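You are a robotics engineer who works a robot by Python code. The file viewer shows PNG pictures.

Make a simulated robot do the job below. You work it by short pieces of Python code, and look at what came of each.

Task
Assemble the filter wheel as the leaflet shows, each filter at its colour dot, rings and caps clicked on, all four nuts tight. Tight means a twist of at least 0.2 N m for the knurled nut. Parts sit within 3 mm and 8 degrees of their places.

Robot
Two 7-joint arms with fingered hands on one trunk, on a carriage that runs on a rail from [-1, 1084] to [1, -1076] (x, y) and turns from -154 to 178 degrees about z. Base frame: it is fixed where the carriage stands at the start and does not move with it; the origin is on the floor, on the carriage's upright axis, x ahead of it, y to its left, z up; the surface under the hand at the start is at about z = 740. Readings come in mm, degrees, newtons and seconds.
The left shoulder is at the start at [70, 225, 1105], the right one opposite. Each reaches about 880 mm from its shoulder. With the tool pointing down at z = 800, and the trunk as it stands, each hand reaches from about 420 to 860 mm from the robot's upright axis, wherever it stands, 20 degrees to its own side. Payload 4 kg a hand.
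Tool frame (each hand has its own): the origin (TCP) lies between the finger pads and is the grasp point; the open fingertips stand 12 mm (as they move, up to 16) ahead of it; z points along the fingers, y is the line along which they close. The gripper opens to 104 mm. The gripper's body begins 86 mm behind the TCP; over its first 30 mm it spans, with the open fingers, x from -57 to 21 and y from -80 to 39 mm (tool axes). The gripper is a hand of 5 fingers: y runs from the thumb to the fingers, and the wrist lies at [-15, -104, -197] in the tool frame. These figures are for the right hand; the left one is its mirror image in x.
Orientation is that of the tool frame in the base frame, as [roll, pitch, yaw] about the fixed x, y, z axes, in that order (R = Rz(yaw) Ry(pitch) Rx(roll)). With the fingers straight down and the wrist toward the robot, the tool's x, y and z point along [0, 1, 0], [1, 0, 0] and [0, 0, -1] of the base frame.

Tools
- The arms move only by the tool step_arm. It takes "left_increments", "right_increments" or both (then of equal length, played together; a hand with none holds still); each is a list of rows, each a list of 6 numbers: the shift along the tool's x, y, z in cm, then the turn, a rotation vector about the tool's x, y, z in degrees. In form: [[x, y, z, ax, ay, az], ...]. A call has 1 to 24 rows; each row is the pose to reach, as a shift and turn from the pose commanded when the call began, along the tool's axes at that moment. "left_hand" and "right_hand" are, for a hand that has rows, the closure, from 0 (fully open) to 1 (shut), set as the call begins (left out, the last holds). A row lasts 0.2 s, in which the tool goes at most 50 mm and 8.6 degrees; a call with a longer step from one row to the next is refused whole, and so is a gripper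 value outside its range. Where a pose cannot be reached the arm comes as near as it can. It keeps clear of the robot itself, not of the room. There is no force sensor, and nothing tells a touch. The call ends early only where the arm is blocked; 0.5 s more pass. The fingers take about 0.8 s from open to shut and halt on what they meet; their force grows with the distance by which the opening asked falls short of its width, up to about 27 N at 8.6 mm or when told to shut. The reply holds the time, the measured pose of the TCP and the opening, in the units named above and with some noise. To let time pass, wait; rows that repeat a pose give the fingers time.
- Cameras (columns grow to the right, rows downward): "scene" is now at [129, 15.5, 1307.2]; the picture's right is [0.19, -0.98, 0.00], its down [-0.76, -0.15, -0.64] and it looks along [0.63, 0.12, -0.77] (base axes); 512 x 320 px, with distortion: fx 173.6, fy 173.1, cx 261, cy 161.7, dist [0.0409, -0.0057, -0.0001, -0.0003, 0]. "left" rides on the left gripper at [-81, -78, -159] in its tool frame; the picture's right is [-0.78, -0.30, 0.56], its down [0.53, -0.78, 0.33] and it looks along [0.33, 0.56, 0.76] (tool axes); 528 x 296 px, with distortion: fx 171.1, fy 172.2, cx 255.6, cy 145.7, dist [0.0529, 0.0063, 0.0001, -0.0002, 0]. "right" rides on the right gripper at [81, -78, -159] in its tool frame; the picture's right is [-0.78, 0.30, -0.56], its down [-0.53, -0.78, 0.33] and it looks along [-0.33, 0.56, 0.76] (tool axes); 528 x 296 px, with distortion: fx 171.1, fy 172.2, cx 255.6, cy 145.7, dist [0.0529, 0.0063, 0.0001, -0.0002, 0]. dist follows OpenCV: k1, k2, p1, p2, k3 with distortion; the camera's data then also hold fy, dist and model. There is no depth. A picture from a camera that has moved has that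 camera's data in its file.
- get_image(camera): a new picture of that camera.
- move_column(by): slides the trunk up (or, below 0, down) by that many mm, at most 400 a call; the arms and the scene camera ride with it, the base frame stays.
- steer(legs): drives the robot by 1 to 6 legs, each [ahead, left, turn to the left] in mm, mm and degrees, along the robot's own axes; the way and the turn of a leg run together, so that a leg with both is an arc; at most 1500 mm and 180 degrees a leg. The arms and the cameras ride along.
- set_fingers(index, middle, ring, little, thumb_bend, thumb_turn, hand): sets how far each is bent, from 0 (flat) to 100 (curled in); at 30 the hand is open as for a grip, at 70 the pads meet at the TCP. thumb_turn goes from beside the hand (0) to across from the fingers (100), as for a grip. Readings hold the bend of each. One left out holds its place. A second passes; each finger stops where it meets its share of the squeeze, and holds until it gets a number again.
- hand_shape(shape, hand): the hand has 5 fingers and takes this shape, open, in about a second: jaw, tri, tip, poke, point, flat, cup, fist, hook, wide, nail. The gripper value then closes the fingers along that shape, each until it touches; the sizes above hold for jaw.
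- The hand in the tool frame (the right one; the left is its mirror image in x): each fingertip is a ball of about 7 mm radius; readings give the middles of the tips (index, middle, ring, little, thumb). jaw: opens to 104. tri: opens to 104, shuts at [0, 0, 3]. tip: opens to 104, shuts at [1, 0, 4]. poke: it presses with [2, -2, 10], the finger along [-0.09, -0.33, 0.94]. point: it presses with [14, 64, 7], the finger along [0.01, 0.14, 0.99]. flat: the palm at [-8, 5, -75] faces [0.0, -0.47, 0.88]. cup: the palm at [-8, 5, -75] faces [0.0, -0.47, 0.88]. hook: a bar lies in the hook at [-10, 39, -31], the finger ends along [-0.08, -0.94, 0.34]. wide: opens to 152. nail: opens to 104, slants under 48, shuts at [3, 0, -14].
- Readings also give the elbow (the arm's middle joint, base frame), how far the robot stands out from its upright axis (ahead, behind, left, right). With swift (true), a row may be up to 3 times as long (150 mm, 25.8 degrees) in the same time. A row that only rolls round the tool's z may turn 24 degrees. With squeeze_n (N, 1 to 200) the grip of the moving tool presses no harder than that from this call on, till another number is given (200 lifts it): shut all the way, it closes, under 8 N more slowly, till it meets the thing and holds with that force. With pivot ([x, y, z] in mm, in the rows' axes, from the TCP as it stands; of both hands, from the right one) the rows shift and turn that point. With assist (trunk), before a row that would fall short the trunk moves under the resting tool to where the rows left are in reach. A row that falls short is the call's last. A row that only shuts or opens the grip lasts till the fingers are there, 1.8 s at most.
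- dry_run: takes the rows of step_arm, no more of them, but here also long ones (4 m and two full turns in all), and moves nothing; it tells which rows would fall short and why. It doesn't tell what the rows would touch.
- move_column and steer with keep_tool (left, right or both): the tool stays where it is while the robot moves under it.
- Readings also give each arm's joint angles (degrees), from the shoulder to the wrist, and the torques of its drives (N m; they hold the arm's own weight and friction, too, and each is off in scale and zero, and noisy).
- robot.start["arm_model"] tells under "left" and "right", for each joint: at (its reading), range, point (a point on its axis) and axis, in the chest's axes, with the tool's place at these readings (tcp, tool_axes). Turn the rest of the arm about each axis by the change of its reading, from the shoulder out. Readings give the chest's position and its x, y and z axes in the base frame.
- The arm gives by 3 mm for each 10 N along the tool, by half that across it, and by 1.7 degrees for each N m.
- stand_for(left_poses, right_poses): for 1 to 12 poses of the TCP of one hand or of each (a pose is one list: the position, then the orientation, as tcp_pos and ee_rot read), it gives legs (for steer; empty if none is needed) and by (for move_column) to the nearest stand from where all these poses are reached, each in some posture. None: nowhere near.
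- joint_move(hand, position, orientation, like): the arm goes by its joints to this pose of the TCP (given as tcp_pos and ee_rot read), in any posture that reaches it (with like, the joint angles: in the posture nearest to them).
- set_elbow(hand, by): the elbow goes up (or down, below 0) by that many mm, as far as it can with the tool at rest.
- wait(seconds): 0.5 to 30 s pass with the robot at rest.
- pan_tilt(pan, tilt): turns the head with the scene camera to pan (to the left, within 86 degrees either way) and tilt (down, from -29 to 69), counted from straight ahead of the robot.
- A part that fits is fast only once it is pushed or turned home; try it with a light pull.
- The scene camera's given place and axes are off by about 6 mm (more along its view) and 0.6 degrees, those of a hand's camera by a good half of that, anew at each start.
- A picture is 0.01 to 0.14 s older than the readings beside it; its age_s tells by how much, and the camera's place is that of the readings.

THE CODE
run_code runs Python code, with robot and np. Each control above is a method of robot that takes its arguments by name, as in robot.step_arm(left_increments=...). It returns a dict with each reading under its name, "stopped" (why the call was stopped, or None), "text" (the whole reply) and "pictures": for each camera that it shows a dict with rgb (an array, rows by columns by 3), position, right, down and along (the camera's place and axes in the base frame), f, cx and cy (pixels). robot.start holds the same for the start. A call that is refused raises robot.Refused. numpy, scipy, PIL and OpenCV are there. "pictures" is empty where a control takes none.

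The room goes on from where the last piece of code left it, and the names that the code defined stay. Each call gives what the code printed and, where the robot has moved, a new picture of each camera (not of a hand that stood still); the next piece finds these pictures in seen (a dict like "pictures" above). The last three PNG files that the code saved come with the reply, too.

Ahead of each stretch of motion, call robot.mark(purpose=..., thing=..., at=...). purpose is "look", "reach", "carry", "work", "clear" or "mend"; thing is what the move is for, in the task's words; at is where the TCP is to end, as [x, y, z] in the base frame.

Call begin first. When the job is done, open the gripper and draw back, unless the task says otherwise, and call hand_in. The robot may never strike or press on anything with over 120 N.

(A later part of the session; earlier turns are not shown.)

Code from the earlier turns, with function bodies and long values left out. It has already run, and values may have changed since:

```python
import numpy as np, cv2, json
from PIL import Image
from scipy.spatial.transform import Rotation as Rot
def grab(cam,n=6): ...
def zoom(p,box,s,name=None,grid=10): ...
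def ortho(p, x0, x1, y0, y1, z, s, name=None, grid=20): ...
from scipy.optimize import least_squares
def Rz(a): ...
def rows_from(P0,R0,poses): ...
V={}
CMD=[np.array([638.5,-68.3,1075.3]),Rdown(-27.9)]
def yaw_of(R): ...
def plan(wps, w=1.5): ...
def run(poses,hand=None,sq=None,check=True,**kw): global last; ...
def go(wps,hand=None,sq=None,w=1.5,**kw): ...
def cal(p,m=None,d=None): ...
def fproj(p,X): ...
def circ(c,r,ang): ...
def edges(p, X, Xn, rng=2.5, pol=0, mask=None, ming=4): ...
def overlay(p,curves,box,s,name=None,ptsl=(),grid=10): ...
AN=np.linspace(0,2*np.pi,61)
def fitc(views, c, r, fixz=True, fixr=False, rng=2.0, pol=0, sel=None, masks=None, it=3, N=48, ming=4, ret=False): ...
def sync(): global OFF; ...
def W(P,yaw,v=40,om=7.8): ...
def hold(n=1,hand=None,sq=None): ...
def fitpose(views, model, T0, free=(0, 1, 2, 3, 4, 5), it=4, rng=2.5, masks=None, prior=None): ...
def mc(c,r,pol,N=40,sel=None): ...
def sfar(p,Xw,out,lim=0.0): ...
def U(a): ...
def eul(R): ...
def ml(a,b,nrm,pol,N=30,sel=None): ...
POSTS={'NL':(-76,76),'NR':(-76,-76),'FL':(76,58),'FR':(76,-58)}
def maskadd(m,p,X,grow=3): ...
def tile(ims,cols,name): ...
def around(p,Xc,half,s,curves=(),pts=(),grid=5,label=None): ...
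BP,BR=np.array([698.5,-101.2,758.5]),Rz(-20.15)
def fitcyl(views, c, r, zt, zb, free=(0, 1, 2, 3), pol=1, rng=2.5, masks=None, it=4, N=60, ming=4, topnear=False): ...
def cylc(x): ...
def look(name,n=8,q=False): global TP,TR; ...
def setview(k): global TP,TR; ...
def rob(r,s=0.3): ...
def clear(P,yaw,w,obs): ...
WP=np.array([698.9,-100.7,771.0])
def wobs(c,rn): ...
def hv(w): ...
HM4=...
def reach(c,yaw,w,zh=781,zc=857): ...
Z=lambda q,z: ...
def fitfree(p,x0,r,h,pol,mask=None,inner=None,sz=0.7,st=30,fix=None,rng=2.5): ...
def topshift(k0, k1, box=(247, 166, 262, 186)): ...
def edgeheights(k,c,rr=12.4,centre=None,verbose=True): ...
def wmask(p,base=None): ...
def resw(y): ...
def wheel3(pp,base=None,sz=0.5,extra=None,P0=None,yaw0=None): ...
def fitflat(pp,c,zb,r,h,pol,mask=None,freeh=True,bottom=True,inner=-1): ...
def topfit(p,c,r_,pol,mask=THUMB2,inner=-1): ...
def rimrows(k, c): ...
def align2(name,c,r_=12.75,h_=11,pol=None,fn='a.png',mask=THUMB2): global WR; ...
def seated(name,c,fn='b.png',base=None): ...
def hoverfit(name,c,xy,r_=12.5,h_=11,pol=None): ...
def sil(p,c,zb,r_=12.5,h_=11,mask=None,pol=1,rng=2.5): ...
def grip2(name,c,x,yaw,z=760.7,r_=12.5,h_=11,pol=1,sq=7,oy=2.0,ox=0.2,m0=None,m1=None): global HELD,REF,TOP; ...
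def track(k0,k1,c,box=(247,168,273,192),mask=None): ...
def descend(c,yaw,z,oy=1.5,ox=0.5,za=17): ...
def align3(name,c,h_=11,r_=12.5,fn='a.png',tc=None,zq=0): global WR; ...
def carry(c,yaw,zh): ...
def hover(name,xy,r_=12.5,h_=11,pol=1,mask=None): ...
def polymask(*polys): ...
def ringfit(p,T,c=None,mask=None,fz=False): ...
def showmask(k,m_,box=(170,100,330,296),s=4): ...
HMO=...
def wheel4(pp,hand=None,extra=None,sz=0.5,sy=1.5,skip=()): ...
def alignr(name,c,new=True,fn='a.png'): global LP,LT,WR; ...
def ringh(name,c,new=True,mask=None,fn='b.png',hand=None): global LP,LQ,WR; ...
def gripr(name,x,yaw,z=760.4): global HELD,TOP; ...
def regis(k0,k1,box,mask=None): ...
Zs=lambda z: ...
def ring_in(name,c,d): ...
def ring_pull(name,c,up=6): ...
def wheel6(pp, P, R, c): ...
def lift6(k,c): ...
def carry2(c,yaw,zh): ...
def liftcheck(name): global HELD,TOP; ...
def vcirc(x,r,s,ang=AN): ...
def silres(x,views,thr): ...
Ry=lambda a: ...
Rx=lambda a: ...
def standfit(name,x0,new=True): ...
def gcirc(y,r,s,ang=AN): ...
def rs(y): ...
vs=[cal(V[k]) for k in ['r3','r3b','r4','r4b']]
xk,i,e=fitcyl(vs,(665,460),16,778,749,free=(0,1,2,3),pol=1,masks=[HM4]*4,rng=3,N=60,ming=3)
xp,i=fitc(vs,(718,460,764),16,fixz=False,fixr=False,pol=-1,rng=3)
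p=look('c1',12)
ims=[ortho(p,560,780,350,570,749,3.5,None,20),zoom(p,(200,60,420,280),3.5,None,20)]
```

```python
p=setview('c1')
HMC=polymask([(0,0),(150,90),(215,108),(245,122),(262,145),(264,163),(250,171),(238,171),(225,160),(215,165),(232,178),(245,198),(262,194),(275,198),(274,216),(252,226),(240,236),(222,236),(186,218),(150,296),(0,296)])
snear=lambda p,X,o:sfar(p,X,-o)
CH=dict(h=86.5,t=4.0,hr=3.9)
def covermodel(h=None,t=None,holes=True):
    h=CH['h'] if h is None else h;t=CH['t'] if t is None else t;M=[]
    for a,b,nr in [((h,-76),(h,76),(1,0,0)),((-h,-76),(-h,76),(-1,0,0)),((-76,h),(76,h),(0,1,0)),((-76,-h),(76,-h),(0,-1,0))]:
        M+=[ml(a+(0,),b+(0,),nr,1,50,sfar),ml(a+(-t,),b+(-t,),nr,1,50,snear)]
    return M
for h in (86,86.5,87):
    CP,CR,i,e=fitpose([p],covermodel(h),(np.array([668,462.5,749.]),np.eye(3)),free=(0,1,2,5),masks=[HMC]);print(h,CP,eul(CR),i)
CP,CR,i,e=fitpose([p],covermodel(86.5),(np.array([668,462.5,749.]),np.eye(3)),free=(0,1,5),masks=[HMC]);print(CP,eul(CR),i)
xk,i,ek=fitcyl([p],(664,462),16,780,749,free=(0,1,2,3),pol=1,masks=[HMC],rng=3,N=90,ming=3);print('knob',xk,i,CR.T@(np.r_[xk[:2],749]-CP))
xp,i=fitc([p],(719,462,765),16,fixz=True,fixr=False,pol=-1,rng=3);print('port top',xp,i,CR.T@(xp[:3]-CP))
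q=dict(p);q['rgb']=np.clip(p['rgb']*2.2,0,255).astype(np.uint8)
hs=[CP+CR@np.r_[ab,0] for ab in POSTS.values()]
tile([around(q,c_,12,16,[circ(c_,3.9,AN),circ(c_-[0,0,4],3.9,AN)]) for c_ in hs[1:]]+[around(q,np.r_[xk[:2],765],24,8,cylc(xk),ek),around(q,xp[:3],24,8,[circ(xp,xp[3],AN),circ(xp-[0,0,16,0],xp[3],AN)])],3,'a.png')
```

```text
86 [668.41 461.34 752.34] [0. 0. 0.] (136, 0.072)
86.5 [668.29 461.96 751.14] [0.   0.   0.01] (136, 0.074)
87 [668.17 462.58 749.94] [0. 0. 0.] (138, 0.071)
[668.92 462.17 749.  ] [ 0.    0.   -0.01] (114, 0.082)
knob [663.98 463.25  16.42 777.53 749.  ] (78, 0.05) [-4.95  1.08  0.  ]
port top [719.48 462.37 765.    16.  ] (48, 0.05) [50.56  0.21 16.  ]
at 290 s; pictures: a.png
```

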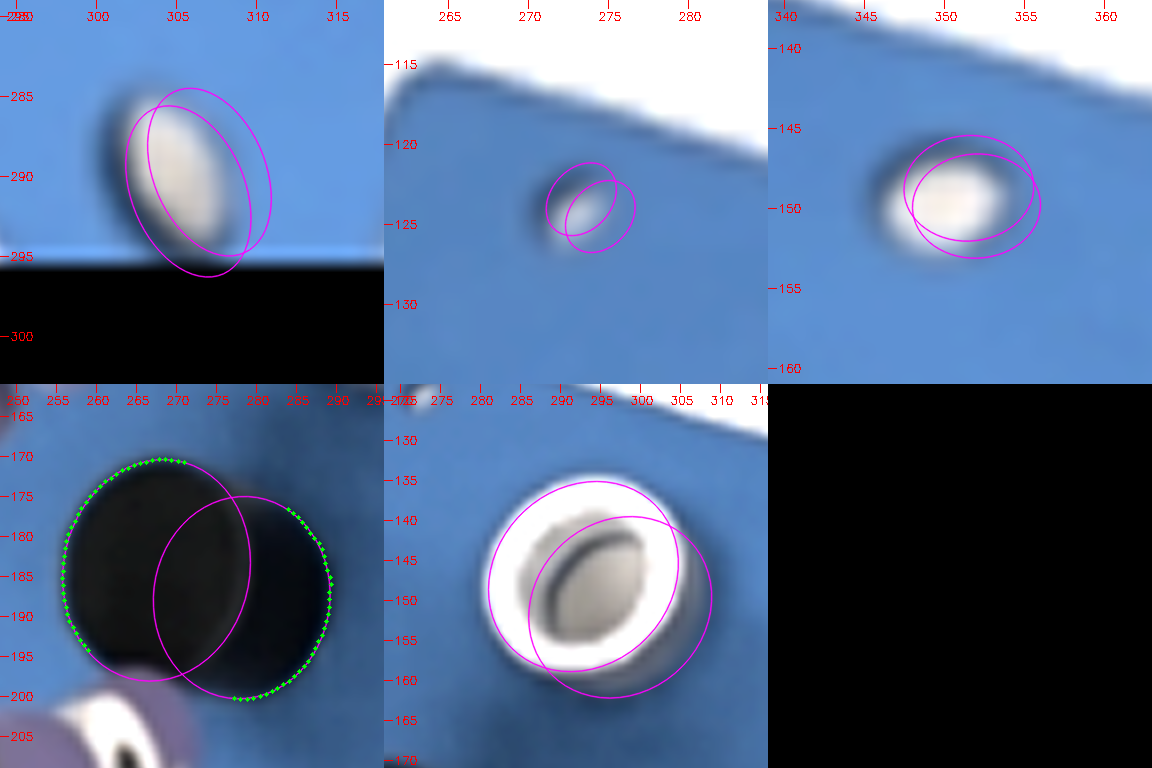

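```python
CH.update(h=87,t=5)
def holefit(p,c,t,r=4.0,freer=True):
    x=np.r_[c[:2],r];ang=np.linspace(0,2*np.pi,48,endpoint=False)
    for k in range(4):
        dv=x[:2]-p['position'][:2];dv/=np.linalg.norm(dv);co=np.cos(ang)*dv[0]+np.sin(ang)*dv[1];dat=[]
        for dz,selm in ((0,co<-0.3),(-t,co>0.3)):
            cc=(x[0],x[1],c[2]+dz);e,n,ok=edges(p,circ(cc,x[2],ang),circ(cc,x[2]+1,ang),2.5 if k<2 else 1.25,-1,None,3);ok&=selm;dat.append((dz,e[ok],n[ok],ang[ok]))
        rs=lambda y:np.concatenate([((fproj(p,circ((y[0],y[1],c[2]+dz),y[2],a))-e)*n).sum(1) for dz,e,n,a in dat if len(a)])
        x=least_squares(lambda y:np.r_[rob(rs(y)),0 if freer else 10*(y[2]-r)],x).x
    return x,len(rs(x)),np.median(np.abs(rs(x))).round(2)
for t,h in ((5,87),(6,87),(4,87.5)):
    CP,CR,i,e=fitpose([p],covermodel(h,t),(np.array([668,462.5,745.+t]),np.eye(3)),free=(0,1,2,5),masks=[HMC]);print(t,h,CP,eul(CR),i)
    CP,CR,i,e=fitpose([p],covermodel(h,t),(np.array([668,462.5,745.+t]),np.eye(3)),free=(0,1,5),masks=[HMC]);print('   ',CP,eul(CR),i)
    for n_ in ('NR','FL','FR'):
        x,a,b=holefit(p,CP+CR@np.r_[POSTS[n_],0],t);print('     ',n_,(CR.T@(np.r_[x[:2],CP[2]]-CP))[:2],x[2].round(2),a,b)
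    xk,i,ek=fitcyl([p],(664,462),16,778,745+t,free=(0,1,2,3),pol=1,masks=[HMC],rng=3,N=90,ming=3);print('      knob',xk,i,CR.T@(np.r_[xk[:2],749]-CP))
```

```text
5 87 [668.17 462.69 749.93] [0. 0. 0.] (137, 0.068)
    [668.17 462.68 750.  ] [0.   0.   0.01] (137, 0.07)
      NR [-75.75 -75.31] 3.66 31 0.1
      FL [75.51 58.06] 4.03 37 0.12
      FR [ 75.4  -57.18] 3.68 38 0.07
      knob [664.1  462.73  16.34 778.39 750.  ] (78, 0.05) [-4.08  0.05 -1.  ]
6 87 [668.17 462.79 749.91] [0. 0. 0.] (137, 0.068)
    [667.89 462.65 751.  ] [0. 0. 0.] (136, 0.11)
      NR [-75.28 -75.49] 3.9 30 0.12
      FL [75.6  57.66] 4.42 34 0.11
      FR [ 75.57 -57.27] 3.8 38 0.08
      knob [664.21 462.21  16.26 779.26 751.  ] (78, 0.05) [-3.67 -0.44 -2.  ]
4 87.5 [668.06 463.21 748.73] [0. 0. 0.] (138, 0.069)
    [668.05 463.17 749.  ] [0.   0.   0.02] (138, 0.095)
      NR [-75.83 -75.66] 3.47 32 0.07
      FL [75.73 57.99] 3.67 39 0.09
      FR [ 75.63 -57.58] 3.57 38 0.05
      knob [663.98 463.25  16.42 777.53 749.  ] (78, 0.05) [-4.08  0.07  0.  ]
at 290 s; pictures: none, as the robot has not moved
```

```python
CH.update(h=87.2,t=4.6)
descend(np.array([664.1,462.8]),55,768.5,oy=0.6,ox=0.2,za=22)
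p=look('c2',10);CP,CR,i,e=fitpose([p],covermodel(),(np.array([668.2,462.8,749.6]),np.eye(3)),free=(0,1,5),masks=[HMC]);print(CP,eul(CR),i,'knob in tool',TR.T@(CP+CR@[-4.1,0,0]-TP))
r=hold(1,1.0,25);print(r['left_fingertips'])
p=look('c3',12)
for fr in ((0,1,5),(0,1,2,3,4,5)):
    CP,CR,i,e=fitpose([p],covermodel(),(CP,CR),free=fr,masks=[HMC]);print(CP,eul(CR),i,'knob in tool',TR.T@(CP+CR@[-4.1,0,0]-TP))
overlay(p,[],(180,60,440,296),4,'a.png',e);
```

```text
t 291.2 tcp [662.2 460.8 767.2] yaw 55.0 rot [-179.8, 0.0, 145.0] cmd [662.76 460.49 768.  ] w 38.9  
c2 true [662.85 460.53 767.36] yaw 54.85 tilt [-0.19 -0.17] true-cmd [ 0.09  0.04 -0.64] dz -0.38
[667.2  461.69 749.6 ] [ 0.    0.   -0.03] (126, 0.083) knob in tool [ 0.44  1.18 17.76]
t 292.8 tcp [662.3 460.7 767.1] yaw 55.0 rot [-179.8, -0.1, 145.0] cmd [662.76 460.49 768.  ] w 26.0  
[[-9.5, 20.1, 3.7], [8.6, 21.2, 4.3], [23.8, -6.6, -63.4], [36.3, -7.0, -68.3], [-0.3, -20.5, 4.0]]
c3 true [662.83 460.37 767.27] yaw 54.89 tilt [-0.21 -0.15] true-cmd [ 0.08 -0.12 -0.73] dz -0.41
[667.35 461.88 749.6 ] [ 0.    0.   -0.04] (125, 0.066) knob in tool [ 0.5   1.55 17.67]
[667.04 461.86 749.56] [-0.16 -0.45 -0.09] (126, 0.046) knob in tool [ 0.75  1.36 17.74]
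at 293 s; pictures: scene, left, a.png
```

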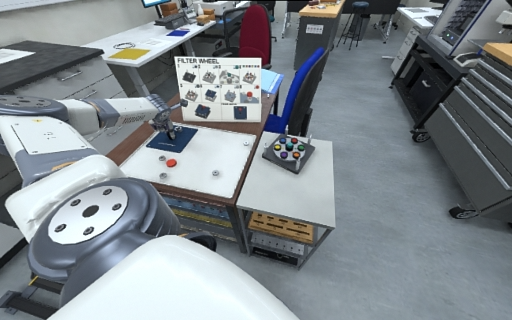

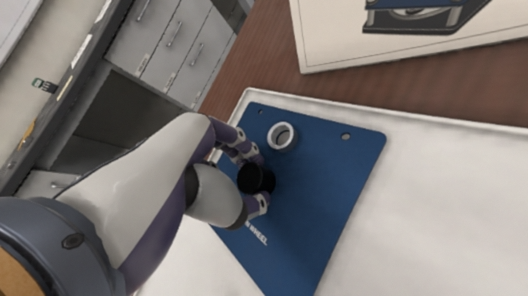

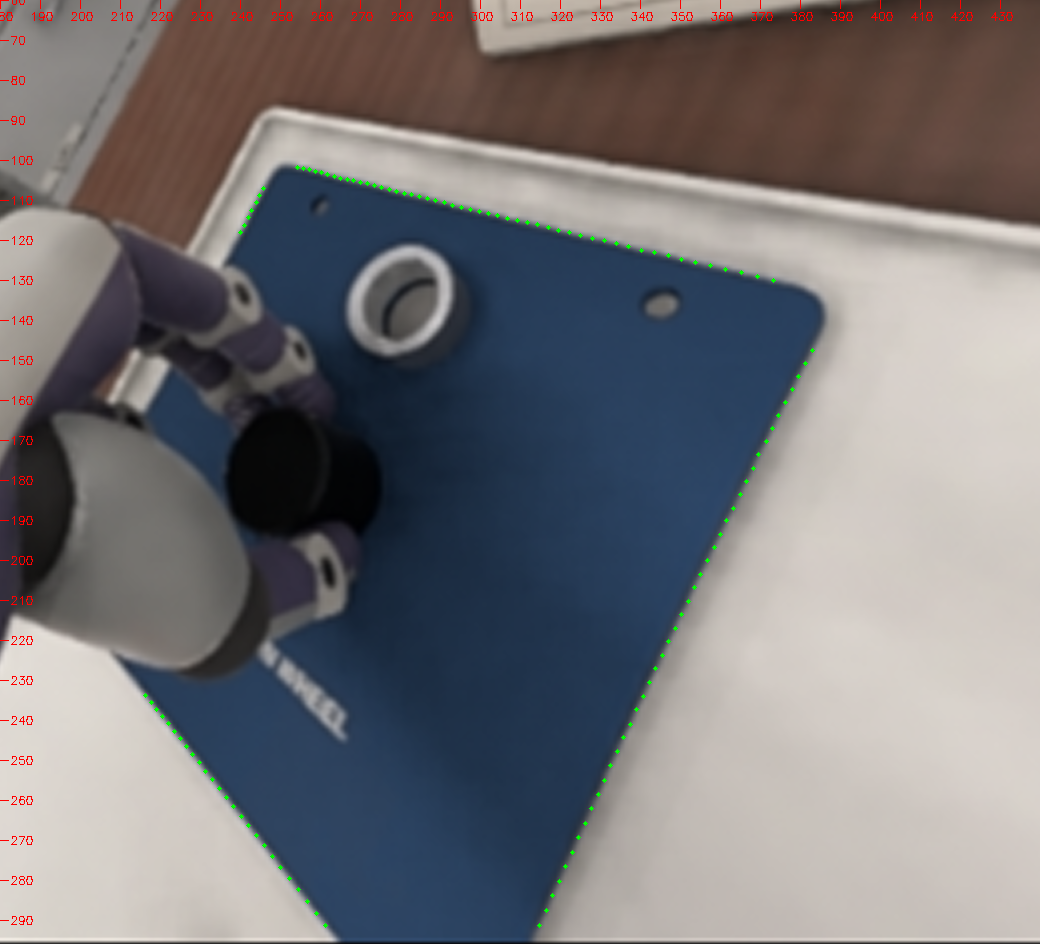

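```python
CP,CR,i,e=fitpose([p],covermodel(),(CP,Rz(eul(CR)[2])),free=(0,1,5),masks=[HMC]);CTOOL=(TR.T@(CP-TP),TR.T@CR)
P6,R6,i,e=fitpose([p],covermodel(),(CP,CR),masks=[HMC]);CT6=(TR.T@(P6-TP),TR.T@R6)
robot.mark(purpose='carry',thing='blue cover',at=[695,-100,829])
s=CMD[0].copy();R_=CMD[1]
run([(s+[0,0,4],R_),(s+[0,0,14],R_),(s+[0,-2,26],R_)])
p=look('c4',12)
P6,R6,i,e=fitpose([p],covermodel(),(TP+TR@CT6[0],TR@CT6[1]),masks=[HMC]);print(P6,eul(R6),i,'shift in hand',TR.T@(P6-TP)-CT6[0],np.degrees(Rot.from_matrix(TR.T@R6@CT6[1].T).as_rotvec()))
```

```text
t 294.7 tcp [661.9 458.3 794.2] yaw 54.9 rot [-179.8, -0.1, 144.9] cmd [662.76 458.49 794.  ] w 23.9  
c4 true [662.48 458.3  794.27] yaw 54.83 tilt [-0.26 -0.18] true-cmd [-0.28 -0.19  0.27] dz -0.17
[666.75 460.34 776.13] [-0.63 -0.93  1.27] (125, 0.07) shift in hand [0.26 0.51 0.42] [ 0.04 -0.7  -1.4 ]
at 295 s; pictures: scene, left
```

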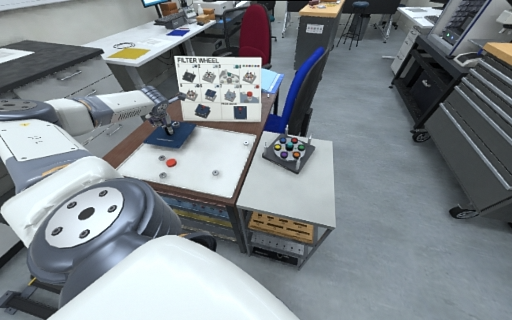

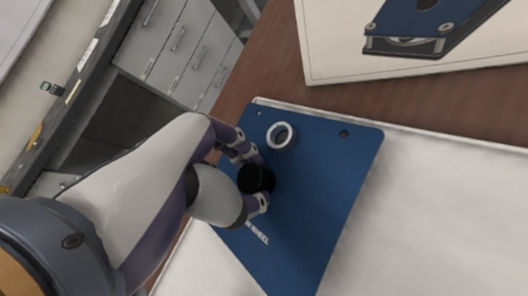

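```python
def inhand(P6,R6):
    dR=TR.T@R6@CT6[1].T;return CTOOL[0]+(TR.T@(P6-TP)-CT6[0]),dR@CTOOL[1]
ct,cr=inhand(P6,R6)
Rg=Rz(-20.1)@cr.T;Pg=np.array([698.6,-100.3,828+10+4.6])-Rg@ct;print(Pg,yaw_of(Rg),np.degrees(Rg[:2,2]))
OFF=np.array([0.3,-0.5,0]);s=CMD[0].copy()
go([(np.array([668,400,830.]),Rz(-3)@CMD[1],30),(np.array([683,160,878.]),Rz(-13)@CMD[1],40),W(Pg+[0,20,17],Rg,36),W(Pg+[0,0,10],Rg,15),W(Pg,Rg,8)],w=2)
p=look('c5',12)
Image.fromarray(zoom(p,(160,60,480,296),4,None,20)).save('a.png')
```

```text
[ 693.68 -100.74  860.77] 33.422192210396446 [-0.6   0.53]
t 299.4 tcp [ 693.8 -102.4  860.6] yaw 33.6 rot [-179.9, -0.7, 123.6] cmd [ 693.38 -100.24  860.77] w 23.6  
c5 true [ 694.13 -101.12  860.49] yaw 33.58 tilt [-0.49  0.56] true-cmd [ 0.75 -0.88 -0.28] dz 0.26
at 299 s; pictures: scene, left, a.png
```

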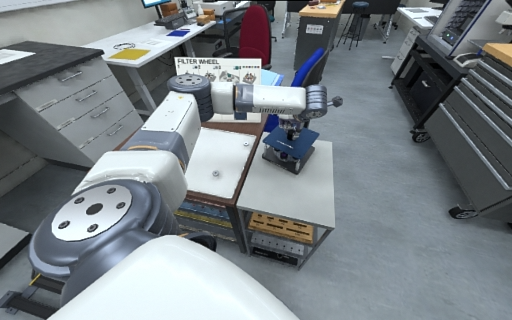

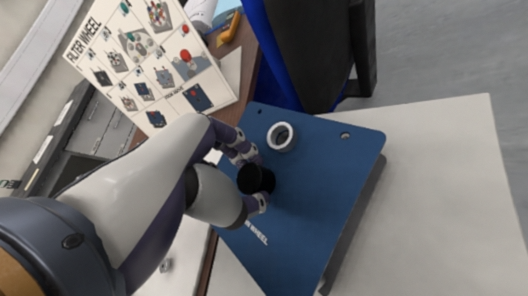

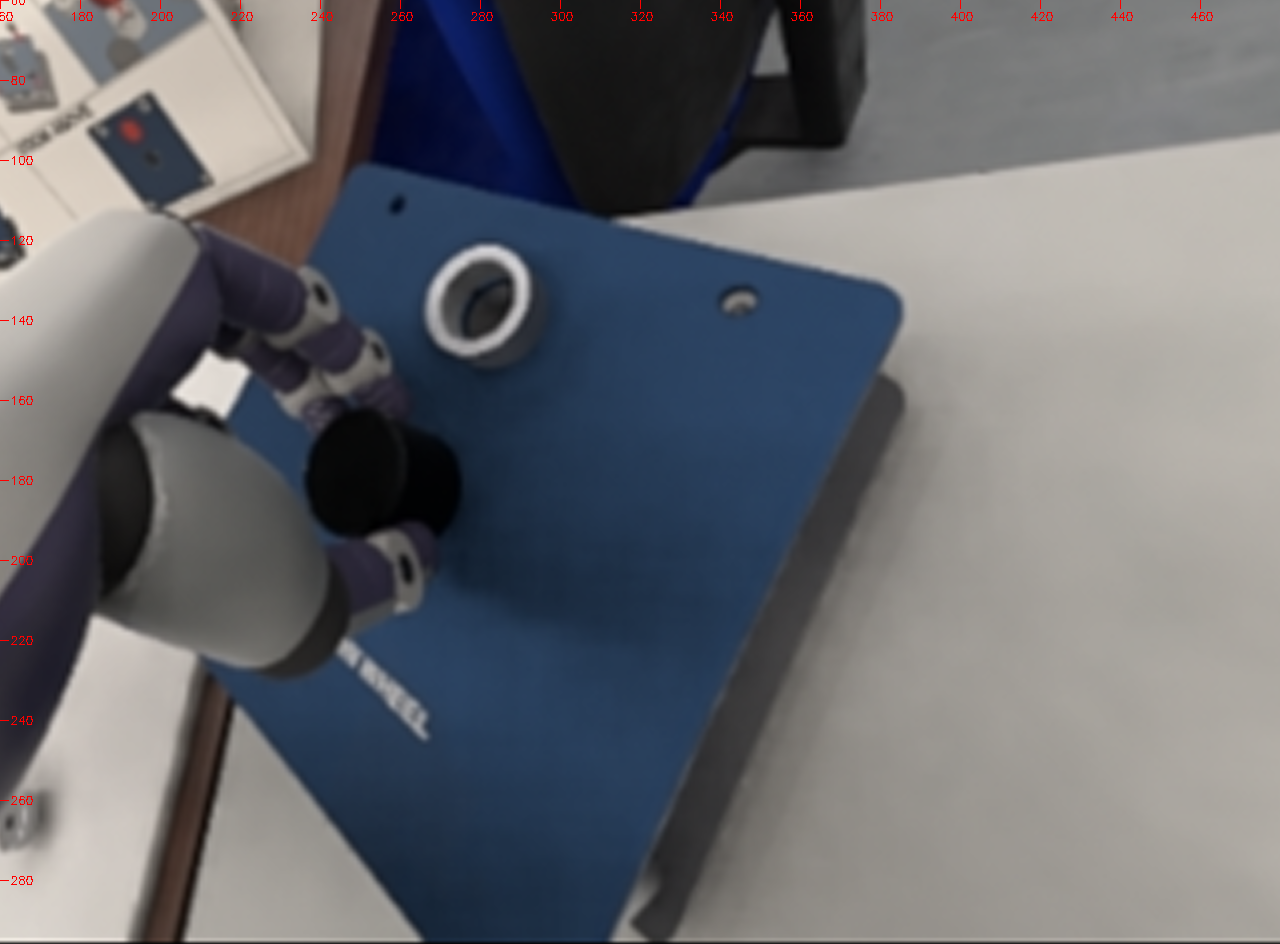

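```python
def rsq(h,r,z,step=3.0):
    pts=[];out=[]
    for k in range(4):
        R=Rz(90*k)
        for y in np.arange(-(h-r),h-r,step):pts.append(R@[h,y,z]);out.append(R@[1,0,0])
        for a in np.arange(0,90,9):pts.append(R@(np.array([h-r,h-r,z])+r*U(a)));out.append(R@U(a))
    pts=np.array(pts);return pts,pts+np.array(out)
def outline(h,r,t,pol):
    a,b=rsq(h,r,0);c,d_=rsq(h,r,-t);return [(a,b,pol,sfar),(c,d_,pol,snear)]
for k in ['r7c','r7m','Y9','r5m','r3m']:
    pp=cal(V[k]);mk=maskadd(wmask(pp,HMO),pp,np.r_[circ(WP,72,AN),circ(WP-[0,0,10],72,AN)],2)
    for r_,t_ in ((8,17.5),(10,17.5),(10,12),(10,8)):
        Pb,Rb,ib,eb=fitpose([pp],outline(89.8,r_,t_,1),(BP,BR),free=(0,1,2,5),masks=[mk]);print(k,r_,t_,Pb,'%.2f'%eul(Rb)[2],ib,end=' | ')
    print(wheel4(pp)[0])
pp=cal(V['r7m']);Pb,Rb,ib,eb=fitpose([pp],outline(89.8,10,17.5,1),(BP,BR),free=(0,1,2,5),masks=[mk]);q=dict(pp);q['rgb']=np.clip(pp['rgb']*1.5,0,255).astype(np.uint8)
overlay(q,[rsq(89.8,10,0)[0]@Rb.T+Pb,rsq(89.8,10,-17.5)[0]@Rb.T+Pb],(230,30,460,296),4,'a.png');p=setview('c5')
```

```text
r7c 8 17.5 [697.96 -98.59 757.17] -20.04 (160, 0.096) | r7c 10 17.5 [697.98 -98.6  757.28] -20.05 (157, 0.096) | r7c 10 12 [697.98 -98.6  757.28] -20.05 (157, 0.096) | r7c 10 8 [697.98 -98.6  757.28] -20.05 (157, 0.096) | [698.62 -98.06 771.07]
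r7m 8 17.5 [698.31 -99.9  757.89] -20.08 (156, 0.093) | r7m 10 17.5 [698.34 -99.92 757.96] -20.08 (156, 0.102) | r7m 10 12 [698.34 -99.92 757.96] -20.08 (156, 0.102) | r7m 10 8 [698.34 -99.92 757.96] -20.08 (156, 0.102) | [698.89 -99.38 771.56]
Y9 8 17.5 [698.74 -99.77 757.07] -20.08 (154, 0.092) | Y9 10 17.5 [698.77 -99.77 757.18] -20.09 (152, 0.097) | Y9 10 12 [698.77 -99.77 757.18] -20.09 (152, 0.097) | Y9 10 8 [698.77 -99.77 757.18] -20.09 (152, 0.097) | [699.35 -99.1  770.91]
r5m 8 17.5 [ 699.36 -101.03  757.57] -19.95 (110, 0.101) | r5m 10 17.5 [ 699.24 -101.1   757.69] -19.97 (109, 0.098) | r5m 10 12 [ 698.14 -100.69  757.67] -19.96 (107, 0.107) | r5m 10 8 [ 697.32 -100.35  757.64] -20.00 (108, 0.098) | [ 699.89 -100.53  770.98]
r3m 8 17.5 [ 697.17 -100.68  758.48] -20.11 (94, 0.051) | r3m 10 17.5 [698.33 -99.29 756.37] -20.16 (165, 0.087) | r3m 10 12 [698.33 -99.29 756.37] -20.16 (165, 0.087) | r3m 10 8 [698.33 -99.29 756.37] -20.16 (165, 0.087) | [698.31 -98.54 770.51]
at 299 s; pictures: a.png
```

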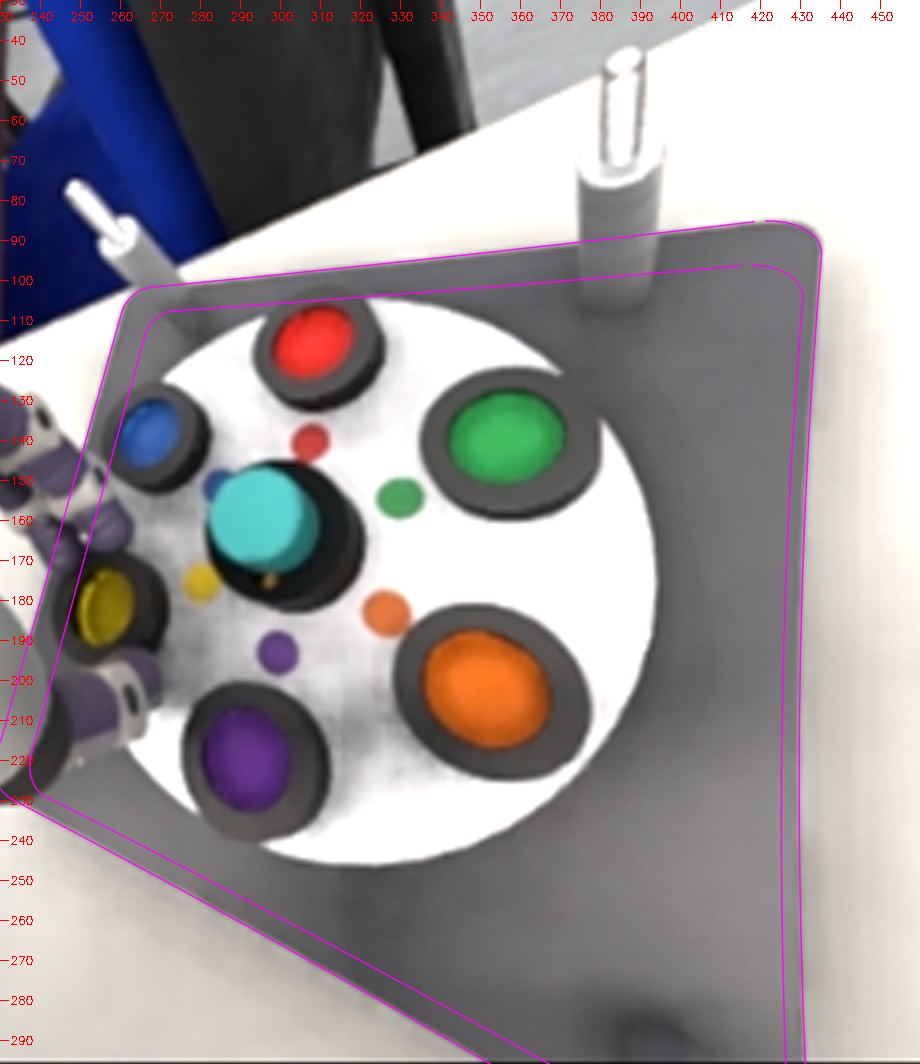

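```python
BLU=np.array([1.0,0.15,-0.75])   # red-minus-blue rises when leaving the cover
def covmodel(pol): return outline(CH['h'],9,CH['t'],pol)
def cmask(k):
    im=V[k]['rgb'].astype(float);return None
HMC2=polymask([(0,0),(150,90),(215,108),(245,122),(250,135),(225,160),(215,165),(232,178),(245,198),(240,236),(222,236),(186,218),(150,296),(0,296)])
CHAIR=polymask([(250,60),(345,60),(335,119),(310,119),(250,105)])
def covfit(p,T0,mask,pol=1):
    return fitpose([p],covmodel(pol),T0,masks=[mask])
p=setview('c3');P6,R6,i,e=covfit(p,(CP,CR),HMC2|CHAIR);CT6=(TR.T@(P6-TP),TR.T@R6);print('ref',P6,eul(R6),i,CP)
p=setview('c4');P6,R6,i,e=covfit(p,(TP+TR@CT6[0],TR@CT6[1]),HMC2|CHAIR);print('c4',TR.T@(P6-TP)-CT6[0],np.degrees(Rot.from_matrix(TR.T@R6@CT6[1].T).as_rotvec()),i)
for k in ('c3','c4','c5'):
    print(k,'port',regis('c3',k,(264,119,298,152)),'knob',regis('c3',k,(236,165,277,190)),'label',regis('c3',k,(250,224,270,247)),'FRcorner',regis('c3',k,(368,126,390,150)),'FR hole',regis('c3',k,(337,129,352,142)),'FL hole',regis('c3',k,(255,106,265,116)))
p=setview('c5');Pp,Rp_=TP+TR@(TR.T@np.zeros(3)+ct),TR@cr
mk=HMC2|CHAIR|polymask([(378,152),(395,152),(335,296),(310,296)])
P6,R6,i,e=covfit(p,(Pp,Rp_),HMC2|CHAIR);print('c5',P6,eul(R6),TR.T@(P6-TP)-CT6[0],np.degrees(Rot.from_matrix(TR.T@R6@CT6[1].T).as_rotvec()),i)
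mb=maskadd(HMC2,p,rsq(87.2,9,0)[0]@R6.T+P6,1)
for fr in ((0,1,5),(0,1,2,5)):
    Pb,Rb,ib,eb=fitpose([p],outline(89.8,9,17,1),(np.array([698.6,-100.5,757.7]),BR),free=fr,masks=[mb]);print('base',Pb,'%.2f'%eul(Rb)[2],ib)
q=dict(p);q['rgb']=np.clip(p['rgb']*1.5,0,255).astype(np.uint8)
overlay(q,[],(200,90,410,296),5,'a.png',e+eb);
```

```text
ref [667.2  461.85 749.65] [-0.09 -0.34 -0.1 ] (109, 0.054) [667.35 461.88 749.56]
c4 [0.17 0.57 0.3 ] [-0.   -0.61 -1.37] (106, 0.076)
c3 port [ 0. -0.] knob [0. 0.] label [0. 0.] FRcorner [-0.  0.] FR hole [0. 0.] FL hole [-0.  0.]
c4 port [-1.22 -0.37] knob [-0.01 -0.2 ] label [1.44 0.11] FRcorner [-2.58 -3.56] FR hole [3.41 0.96] FL hole [-2.01  0.64]
c5 port [-0.63  0.  ] knob [-0.19  0.27] label [ 0.48 -0.27] FRcorner [-0.54 -0.85] FR hole [-0.61 -0.99] FL hole [0.36 1.02]
c5 [ 699.89 -100.64  842.57] [  0.33   0.02 -21.64] [-0.28  1.29  0.27] [ 0.01 -0.12  0.23] (72, 0.087)
base [701.26 -98.83 757.7 ] -20.46 (65, 0.164)
base [701.26 -98.84 757.88] -20.45 (65, 0.173)
at 299 s; pictures: a.png
```

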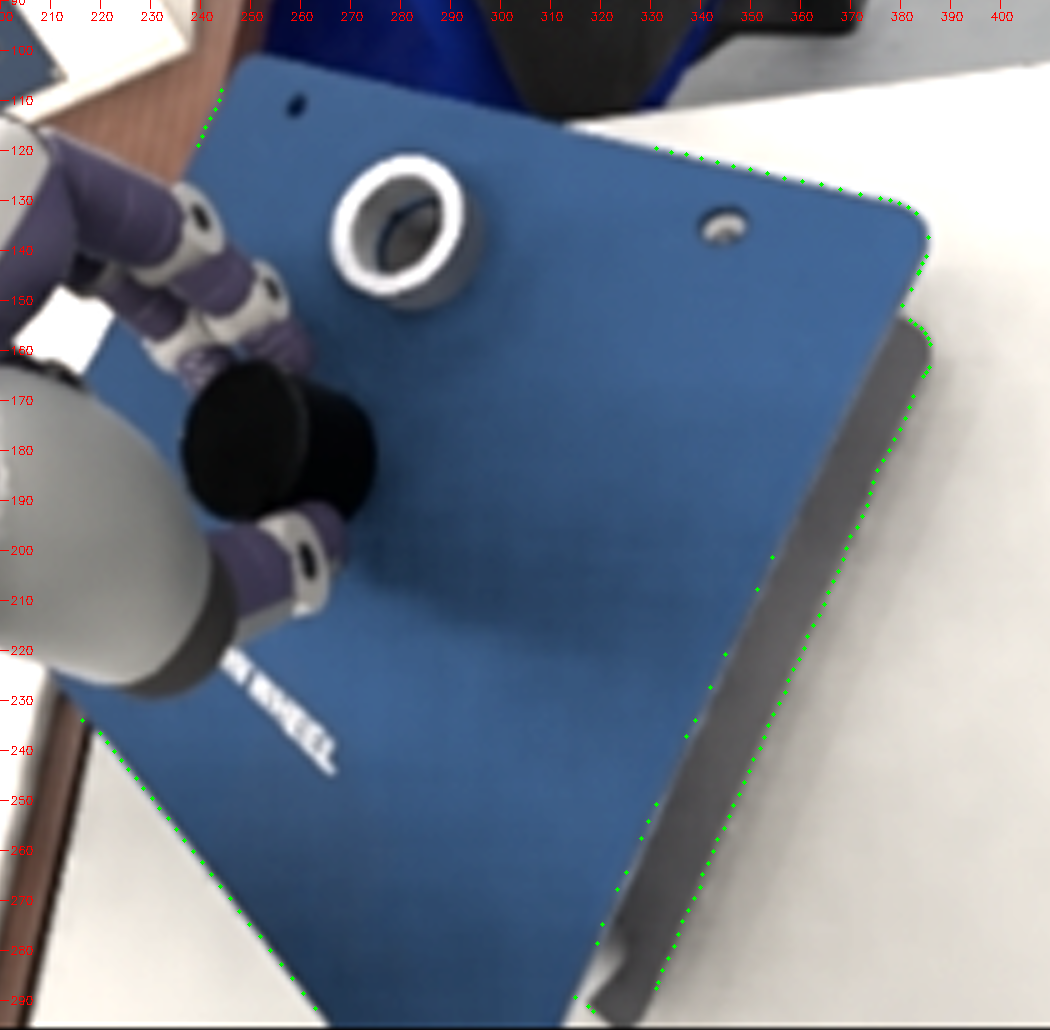

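```python
def studs(Pb,Rb,n):
    c=Pb+Rb@np.r_[POSTS[n],0];return [circ((c[0],c[1],828),2.9,AN),circ((c[0],c[1],806.5),6.6,AN),circ((c[0],c[1],Pb[2]),6.6,AN)]
def covholes(P6,R6,n): 
    c=np.r_[POSTS[n],0];return [circ(c,3.8,AN)@R6.T+P6,circ(c-[0,0,CH['t']],3.8,AN)@R6.T+P6]
bo=[rsq(89.8,9,0,1)[0]@Rb.T+Pb,rsq(89.8,9,-17,1)[0]@Rb.T+Pb]
q=dict(p);q['rgb']=np.clip(p['rgb']*1.5,0,255).astype(np.uint8)
tile([overlay(q,bo,(368,144,398,174),16,None,(),5),overlay(q,bo+studs(Pb,Rb,'NR'),(306,268,336,298),16,None,(),5),overlay(q,studs(Pb,Rb,'FR')+covholes(P6,R6,'FR'),(336,127,356,147),24,None,(),5),
 overlay(q,[],(368,144,398,174),16,None,(),5),overlay(q,[],(306,268,336,298),16,None,(),5),overlay(q,[],(336,127,356,147),24,None,(),5)],3,'a.png')
```

```text
at 299 s; pictures: a.png
```

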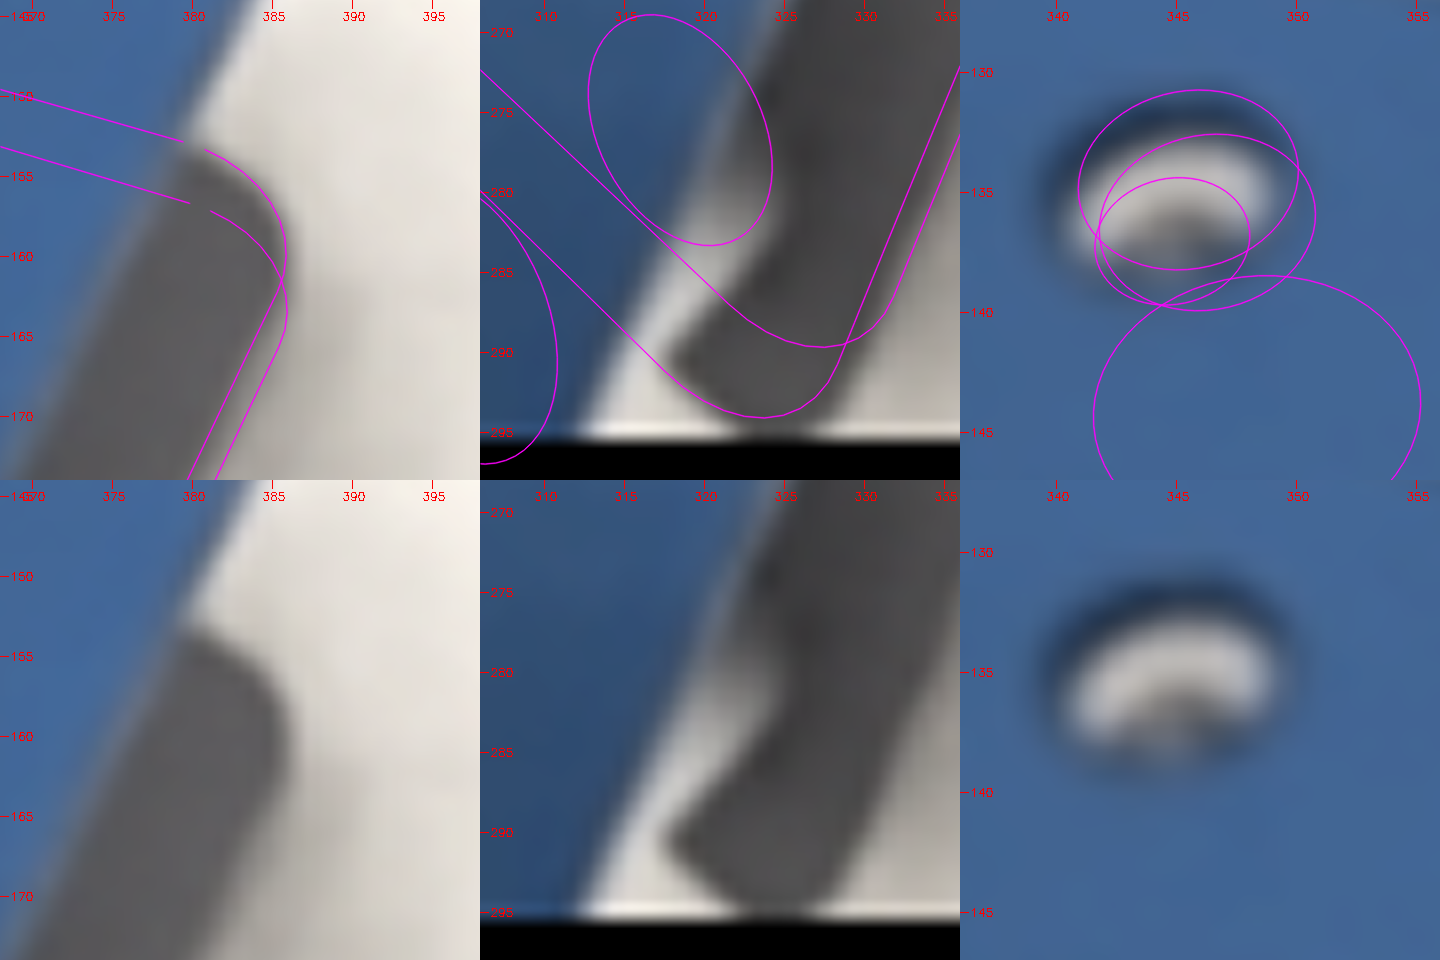

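```python
p=setview('c3');CP3,CR3,i,e=fitpose([p],covmodel(1),(CP,Rz(0)),free=(0,1,5),masks=[HMC2|CHAIR]);CP3[2]=749.6
CP3,CR3,i,e=fitpose([p],covmodel(1),(CP3,CR3),free=(0,1,5),masks=[HMC2|CHAIR]);print(CP3,eul(CR3),i)
xp,i=fitc([p],CP3+[52,0,15.5],16,fixz=True,fixr=False,pol=-1,rng=3);PORT=CR3.T@(xp[:3]-CP3);PR=xp[3];print('port',PORT,PR,i)
HO={}
for n_ in ('FR','FL'):
    x,a,b=holefit(p,CP3+CR3@np.r_[POSTS[n_],0],4.6);HO[n_]=np.r_[(CR3.T@(np.r_[x[:2],CP3[2]]-CP3))[:2],x[2]];print(n_,HO[n_],a,b)
xk,i,ek=fitcyl([p],(CP3+[-4,0,0])[:2],16.2,778,749.6,free=(0,1,2,3),pol=1,masks=[polymask([(215,150),(262,150),(262,167),(245,167),(238,172),(215,172)],[(230,188),(262,189),(272,192),(272,220),(230,220)])],rng=2,N=90,ming=3);print('knob',xk,i,CR3.T@(np.r_[xk[:2],749.6]-CP3))
RE=polymask([(376,150),(395,150),(335,296),(305,296)])
def fullmodel():
    return covmodel(1)+[mc(PORT,PR,-1,60),mc((HO['FR'][0],HO['FR'][1],-4.6),HO['FR'][2],-1,30,lambda p,X,o:sfar(p,X,o,0.2))]
MK=HMC2|RE|polymask([(250,60),(345,60),(325,117),(310,119),(300,113),(250,104)])
P6,R6,i,e=fitpose([p],fullmodel(),(CP3,CR3),masks=[MK]);print('ref6',P6,eul(R6),i);CT6=(TR.T@(P6-TP),TR.T@R6);CTOOL=(TR.T@(CP3-TP),TR.T@CR3)
p=setview('c5');P6,R6,i,e=fitpose([p],fullmodel(),(TP+TR@CT6[0],TR@CT6[1]),masks=[MK]);print('c5',P6,eul(R6),TR.T@(P6-TP)-CT6[0],np.degrees(Rot.from_matrix(TR.T@R6@CT6[1].T).as_rotvec()),i)
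ct,cr=inhand(P6,R6);print('cover',TP+TR@ct,eul(TR@cr))
q=dict(p);q['rgb']=np.clip(p['rgb']*1.5,0,255).astype(np.uint8)
overlay(q,[],(200,90,410,296),5,'a.png',e);
```

```text
[667.44 461.87 749.6 ] [ 0.    0.   -0.06] (108, 0.073)
port [51.17 -0.75 15.5 ] 15.973246314976041 (48, 0.06)
FR [ 75.6  -57.28   3.61] 40 0.09
FL [75.35 57.95  4.23] 32 0.11
knob [663.17 462.29  16.7  777.15 749.6 ] (39, 0.07) [-4.28  0.41  0.  ]
ref6 [667.44 461.9  749.64] [ 0.07 -0.06 -0.12] (141, 0.064)
c5 [ 698.97 -100.89  842.35] [  0.1   -0.58 -21.32] [0.18 0.21 0.48] [-0.17 -1.06 -0.1 ] (134, 0.064)
cover [ 698.97 -100.92  842.31] [  0.03  -0.51 -21.26]
at 299 s; pictures: a.png
```

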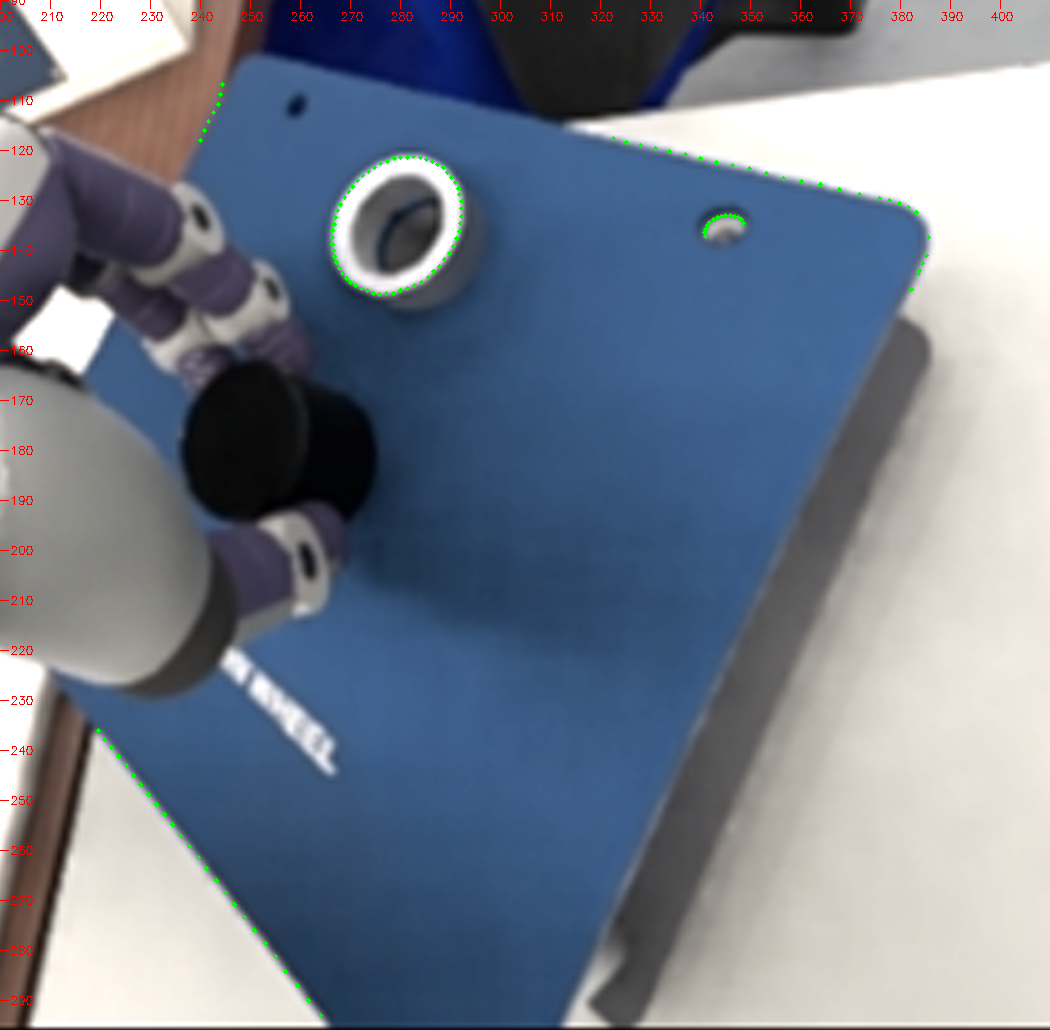

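```python
def covalign(name,new=True,fn='a.png'):
    global P6,R6,ct,cr,Pb,Rb,CPn,CRn
    p=look(name,14) if new else setview(name)
    P6,R6,i,e=fitpose([p],fullmodel(),(TP+TR@ct,TR@cr),masks=[MK]);ct,cr=inhand(P6,R6);CRn=TR@cr;CPn=TP+TR@ct+CRn@[-0.1,0.4,0]
    mb=maskadd(HMC2,p,rsq(87.2,9,0)[0]@R6.T+P6,1);c=Pb+Rb@np.r_[POSTS['NR'],0];mb=maskadd(mb,p,np.r_[circ(c,6.6,AN),circ(c+[0,0,48],6.6,AN)],1)
    P_,R_,ib,eb=fitpose([p],outline(89.8,9,17,1),(np.r_[Pb[:2],757.9],Rz(-20.1)),free=(0,1,5),masks=[mb])
    Pb,Rb,ib,eb=fitpose([p],outline(89.8,9,17,1),(np.r_[P_[:2],757.9],Rz(-20.1)),free=(0,1),masks=[mb])
    print('cover',CPn,eul(CRn),i,'bottom above tips %.1f'%(CPn[2]-4.6-828));print('base',Pb,ib,'free yaw',P_,'%.2f'%eul(R_)[2]);print('base-cover',(Pb-CPn)[:2])
    q=dict(p);q['rgb']=np.clip(p['rgb']*1.5,0,255).astype(np.uint8);bo=[rsq(89.8,9,0,1)[0]@Rb.T+Pb,rsq(89.8,9,-17,1)[0]@Rb.T+Pb]
    hb=(335,126,355,146);fl=(250,101,270,121);u=np.round(fproj(p,Pb+Rb@[85,-85,0])[0]).astype(int);cb=(u[0]-15,u[1]-15,u[0]+15,u[1]+15)
    tile([overlay(q,bo,cb,14,None,(),5),overlay(q,studs(Pb,Rb,'FR')[:1]+covholes(CPn,CRn,'FR'),hb,21,None,(),5),overlay(q,studs(Pb,Rb,'FL')[:1]+covholes(CPn,CRn,'FL'),fl,21,None,(),5),
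      overlay(q,bo+studs(Pb,Rb,'NR'),(300,250,346,296),420/46,None,(),5),overlay(q,[],hb,21,None,(),5),overlay(q,[],fl,21,None,(),5)],3,fn)
def covmove(dxy,dz,level=True,dyaw=None,rows=2):
    # turn about the cover's centre so that it is level and square to the base
    Rt=Rz(-20.1 if dyaw is None else eul(CRn)[2]+dyaw);dR=Rt@CRn.T if level else Rz(eul(Rt)[2]-eul(CRn)[2])
    Pn=CMD[0]+(CPn+dR@(TP-CPn)-TP)+np.r_[dxy,0];Rn=dR@CMD[1]
    return run([(Pn+[0,0,dz*(k+1)/rows],Rn) for k in range(rows)],check=rows>1)
covalign('c5',False,'b.png')
covmove((Pb-CPn)[:2]*0.85,-6,rows=3)
covalign('c6')
```

```text
cover [ 699.02 -100.52  842.31] [  0.03  -0.51 -21.26] (134, 0.064) bottom above tips 9.7
base [701.01 -98.62 757.9 ] (66, 0.306) free yaw [701.26 -98.84 757.9 ] -20.45
base-cover [2.  1.9]
t 300.2 tcp [ 695.8 -100.1  855. ] yaw 34.6 rot [-179.5, -1.4, 124.6] cmd [695.24 -98.77 854.81] w 23.6  
c6 true [ 694.94 -100.35  854.66] yaw 34.55 tilt [-1.19  0.87] true-cmd [-0.31 -1.58 -0.15] dz 0.80
cover [699.62 -99.56 836.37] [  0.04   0.28 -20.26] (132, 0.066) bottom above tips 3.8
base [ 699.23 -100.09  757.9 ] (66, 0.345) free yaw [ 699.6  -100.19  757.9 ] -20.43
base-cover [-0.39 -0.53]
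at 300 s; pictures: scene, left, b.png, a.png
```

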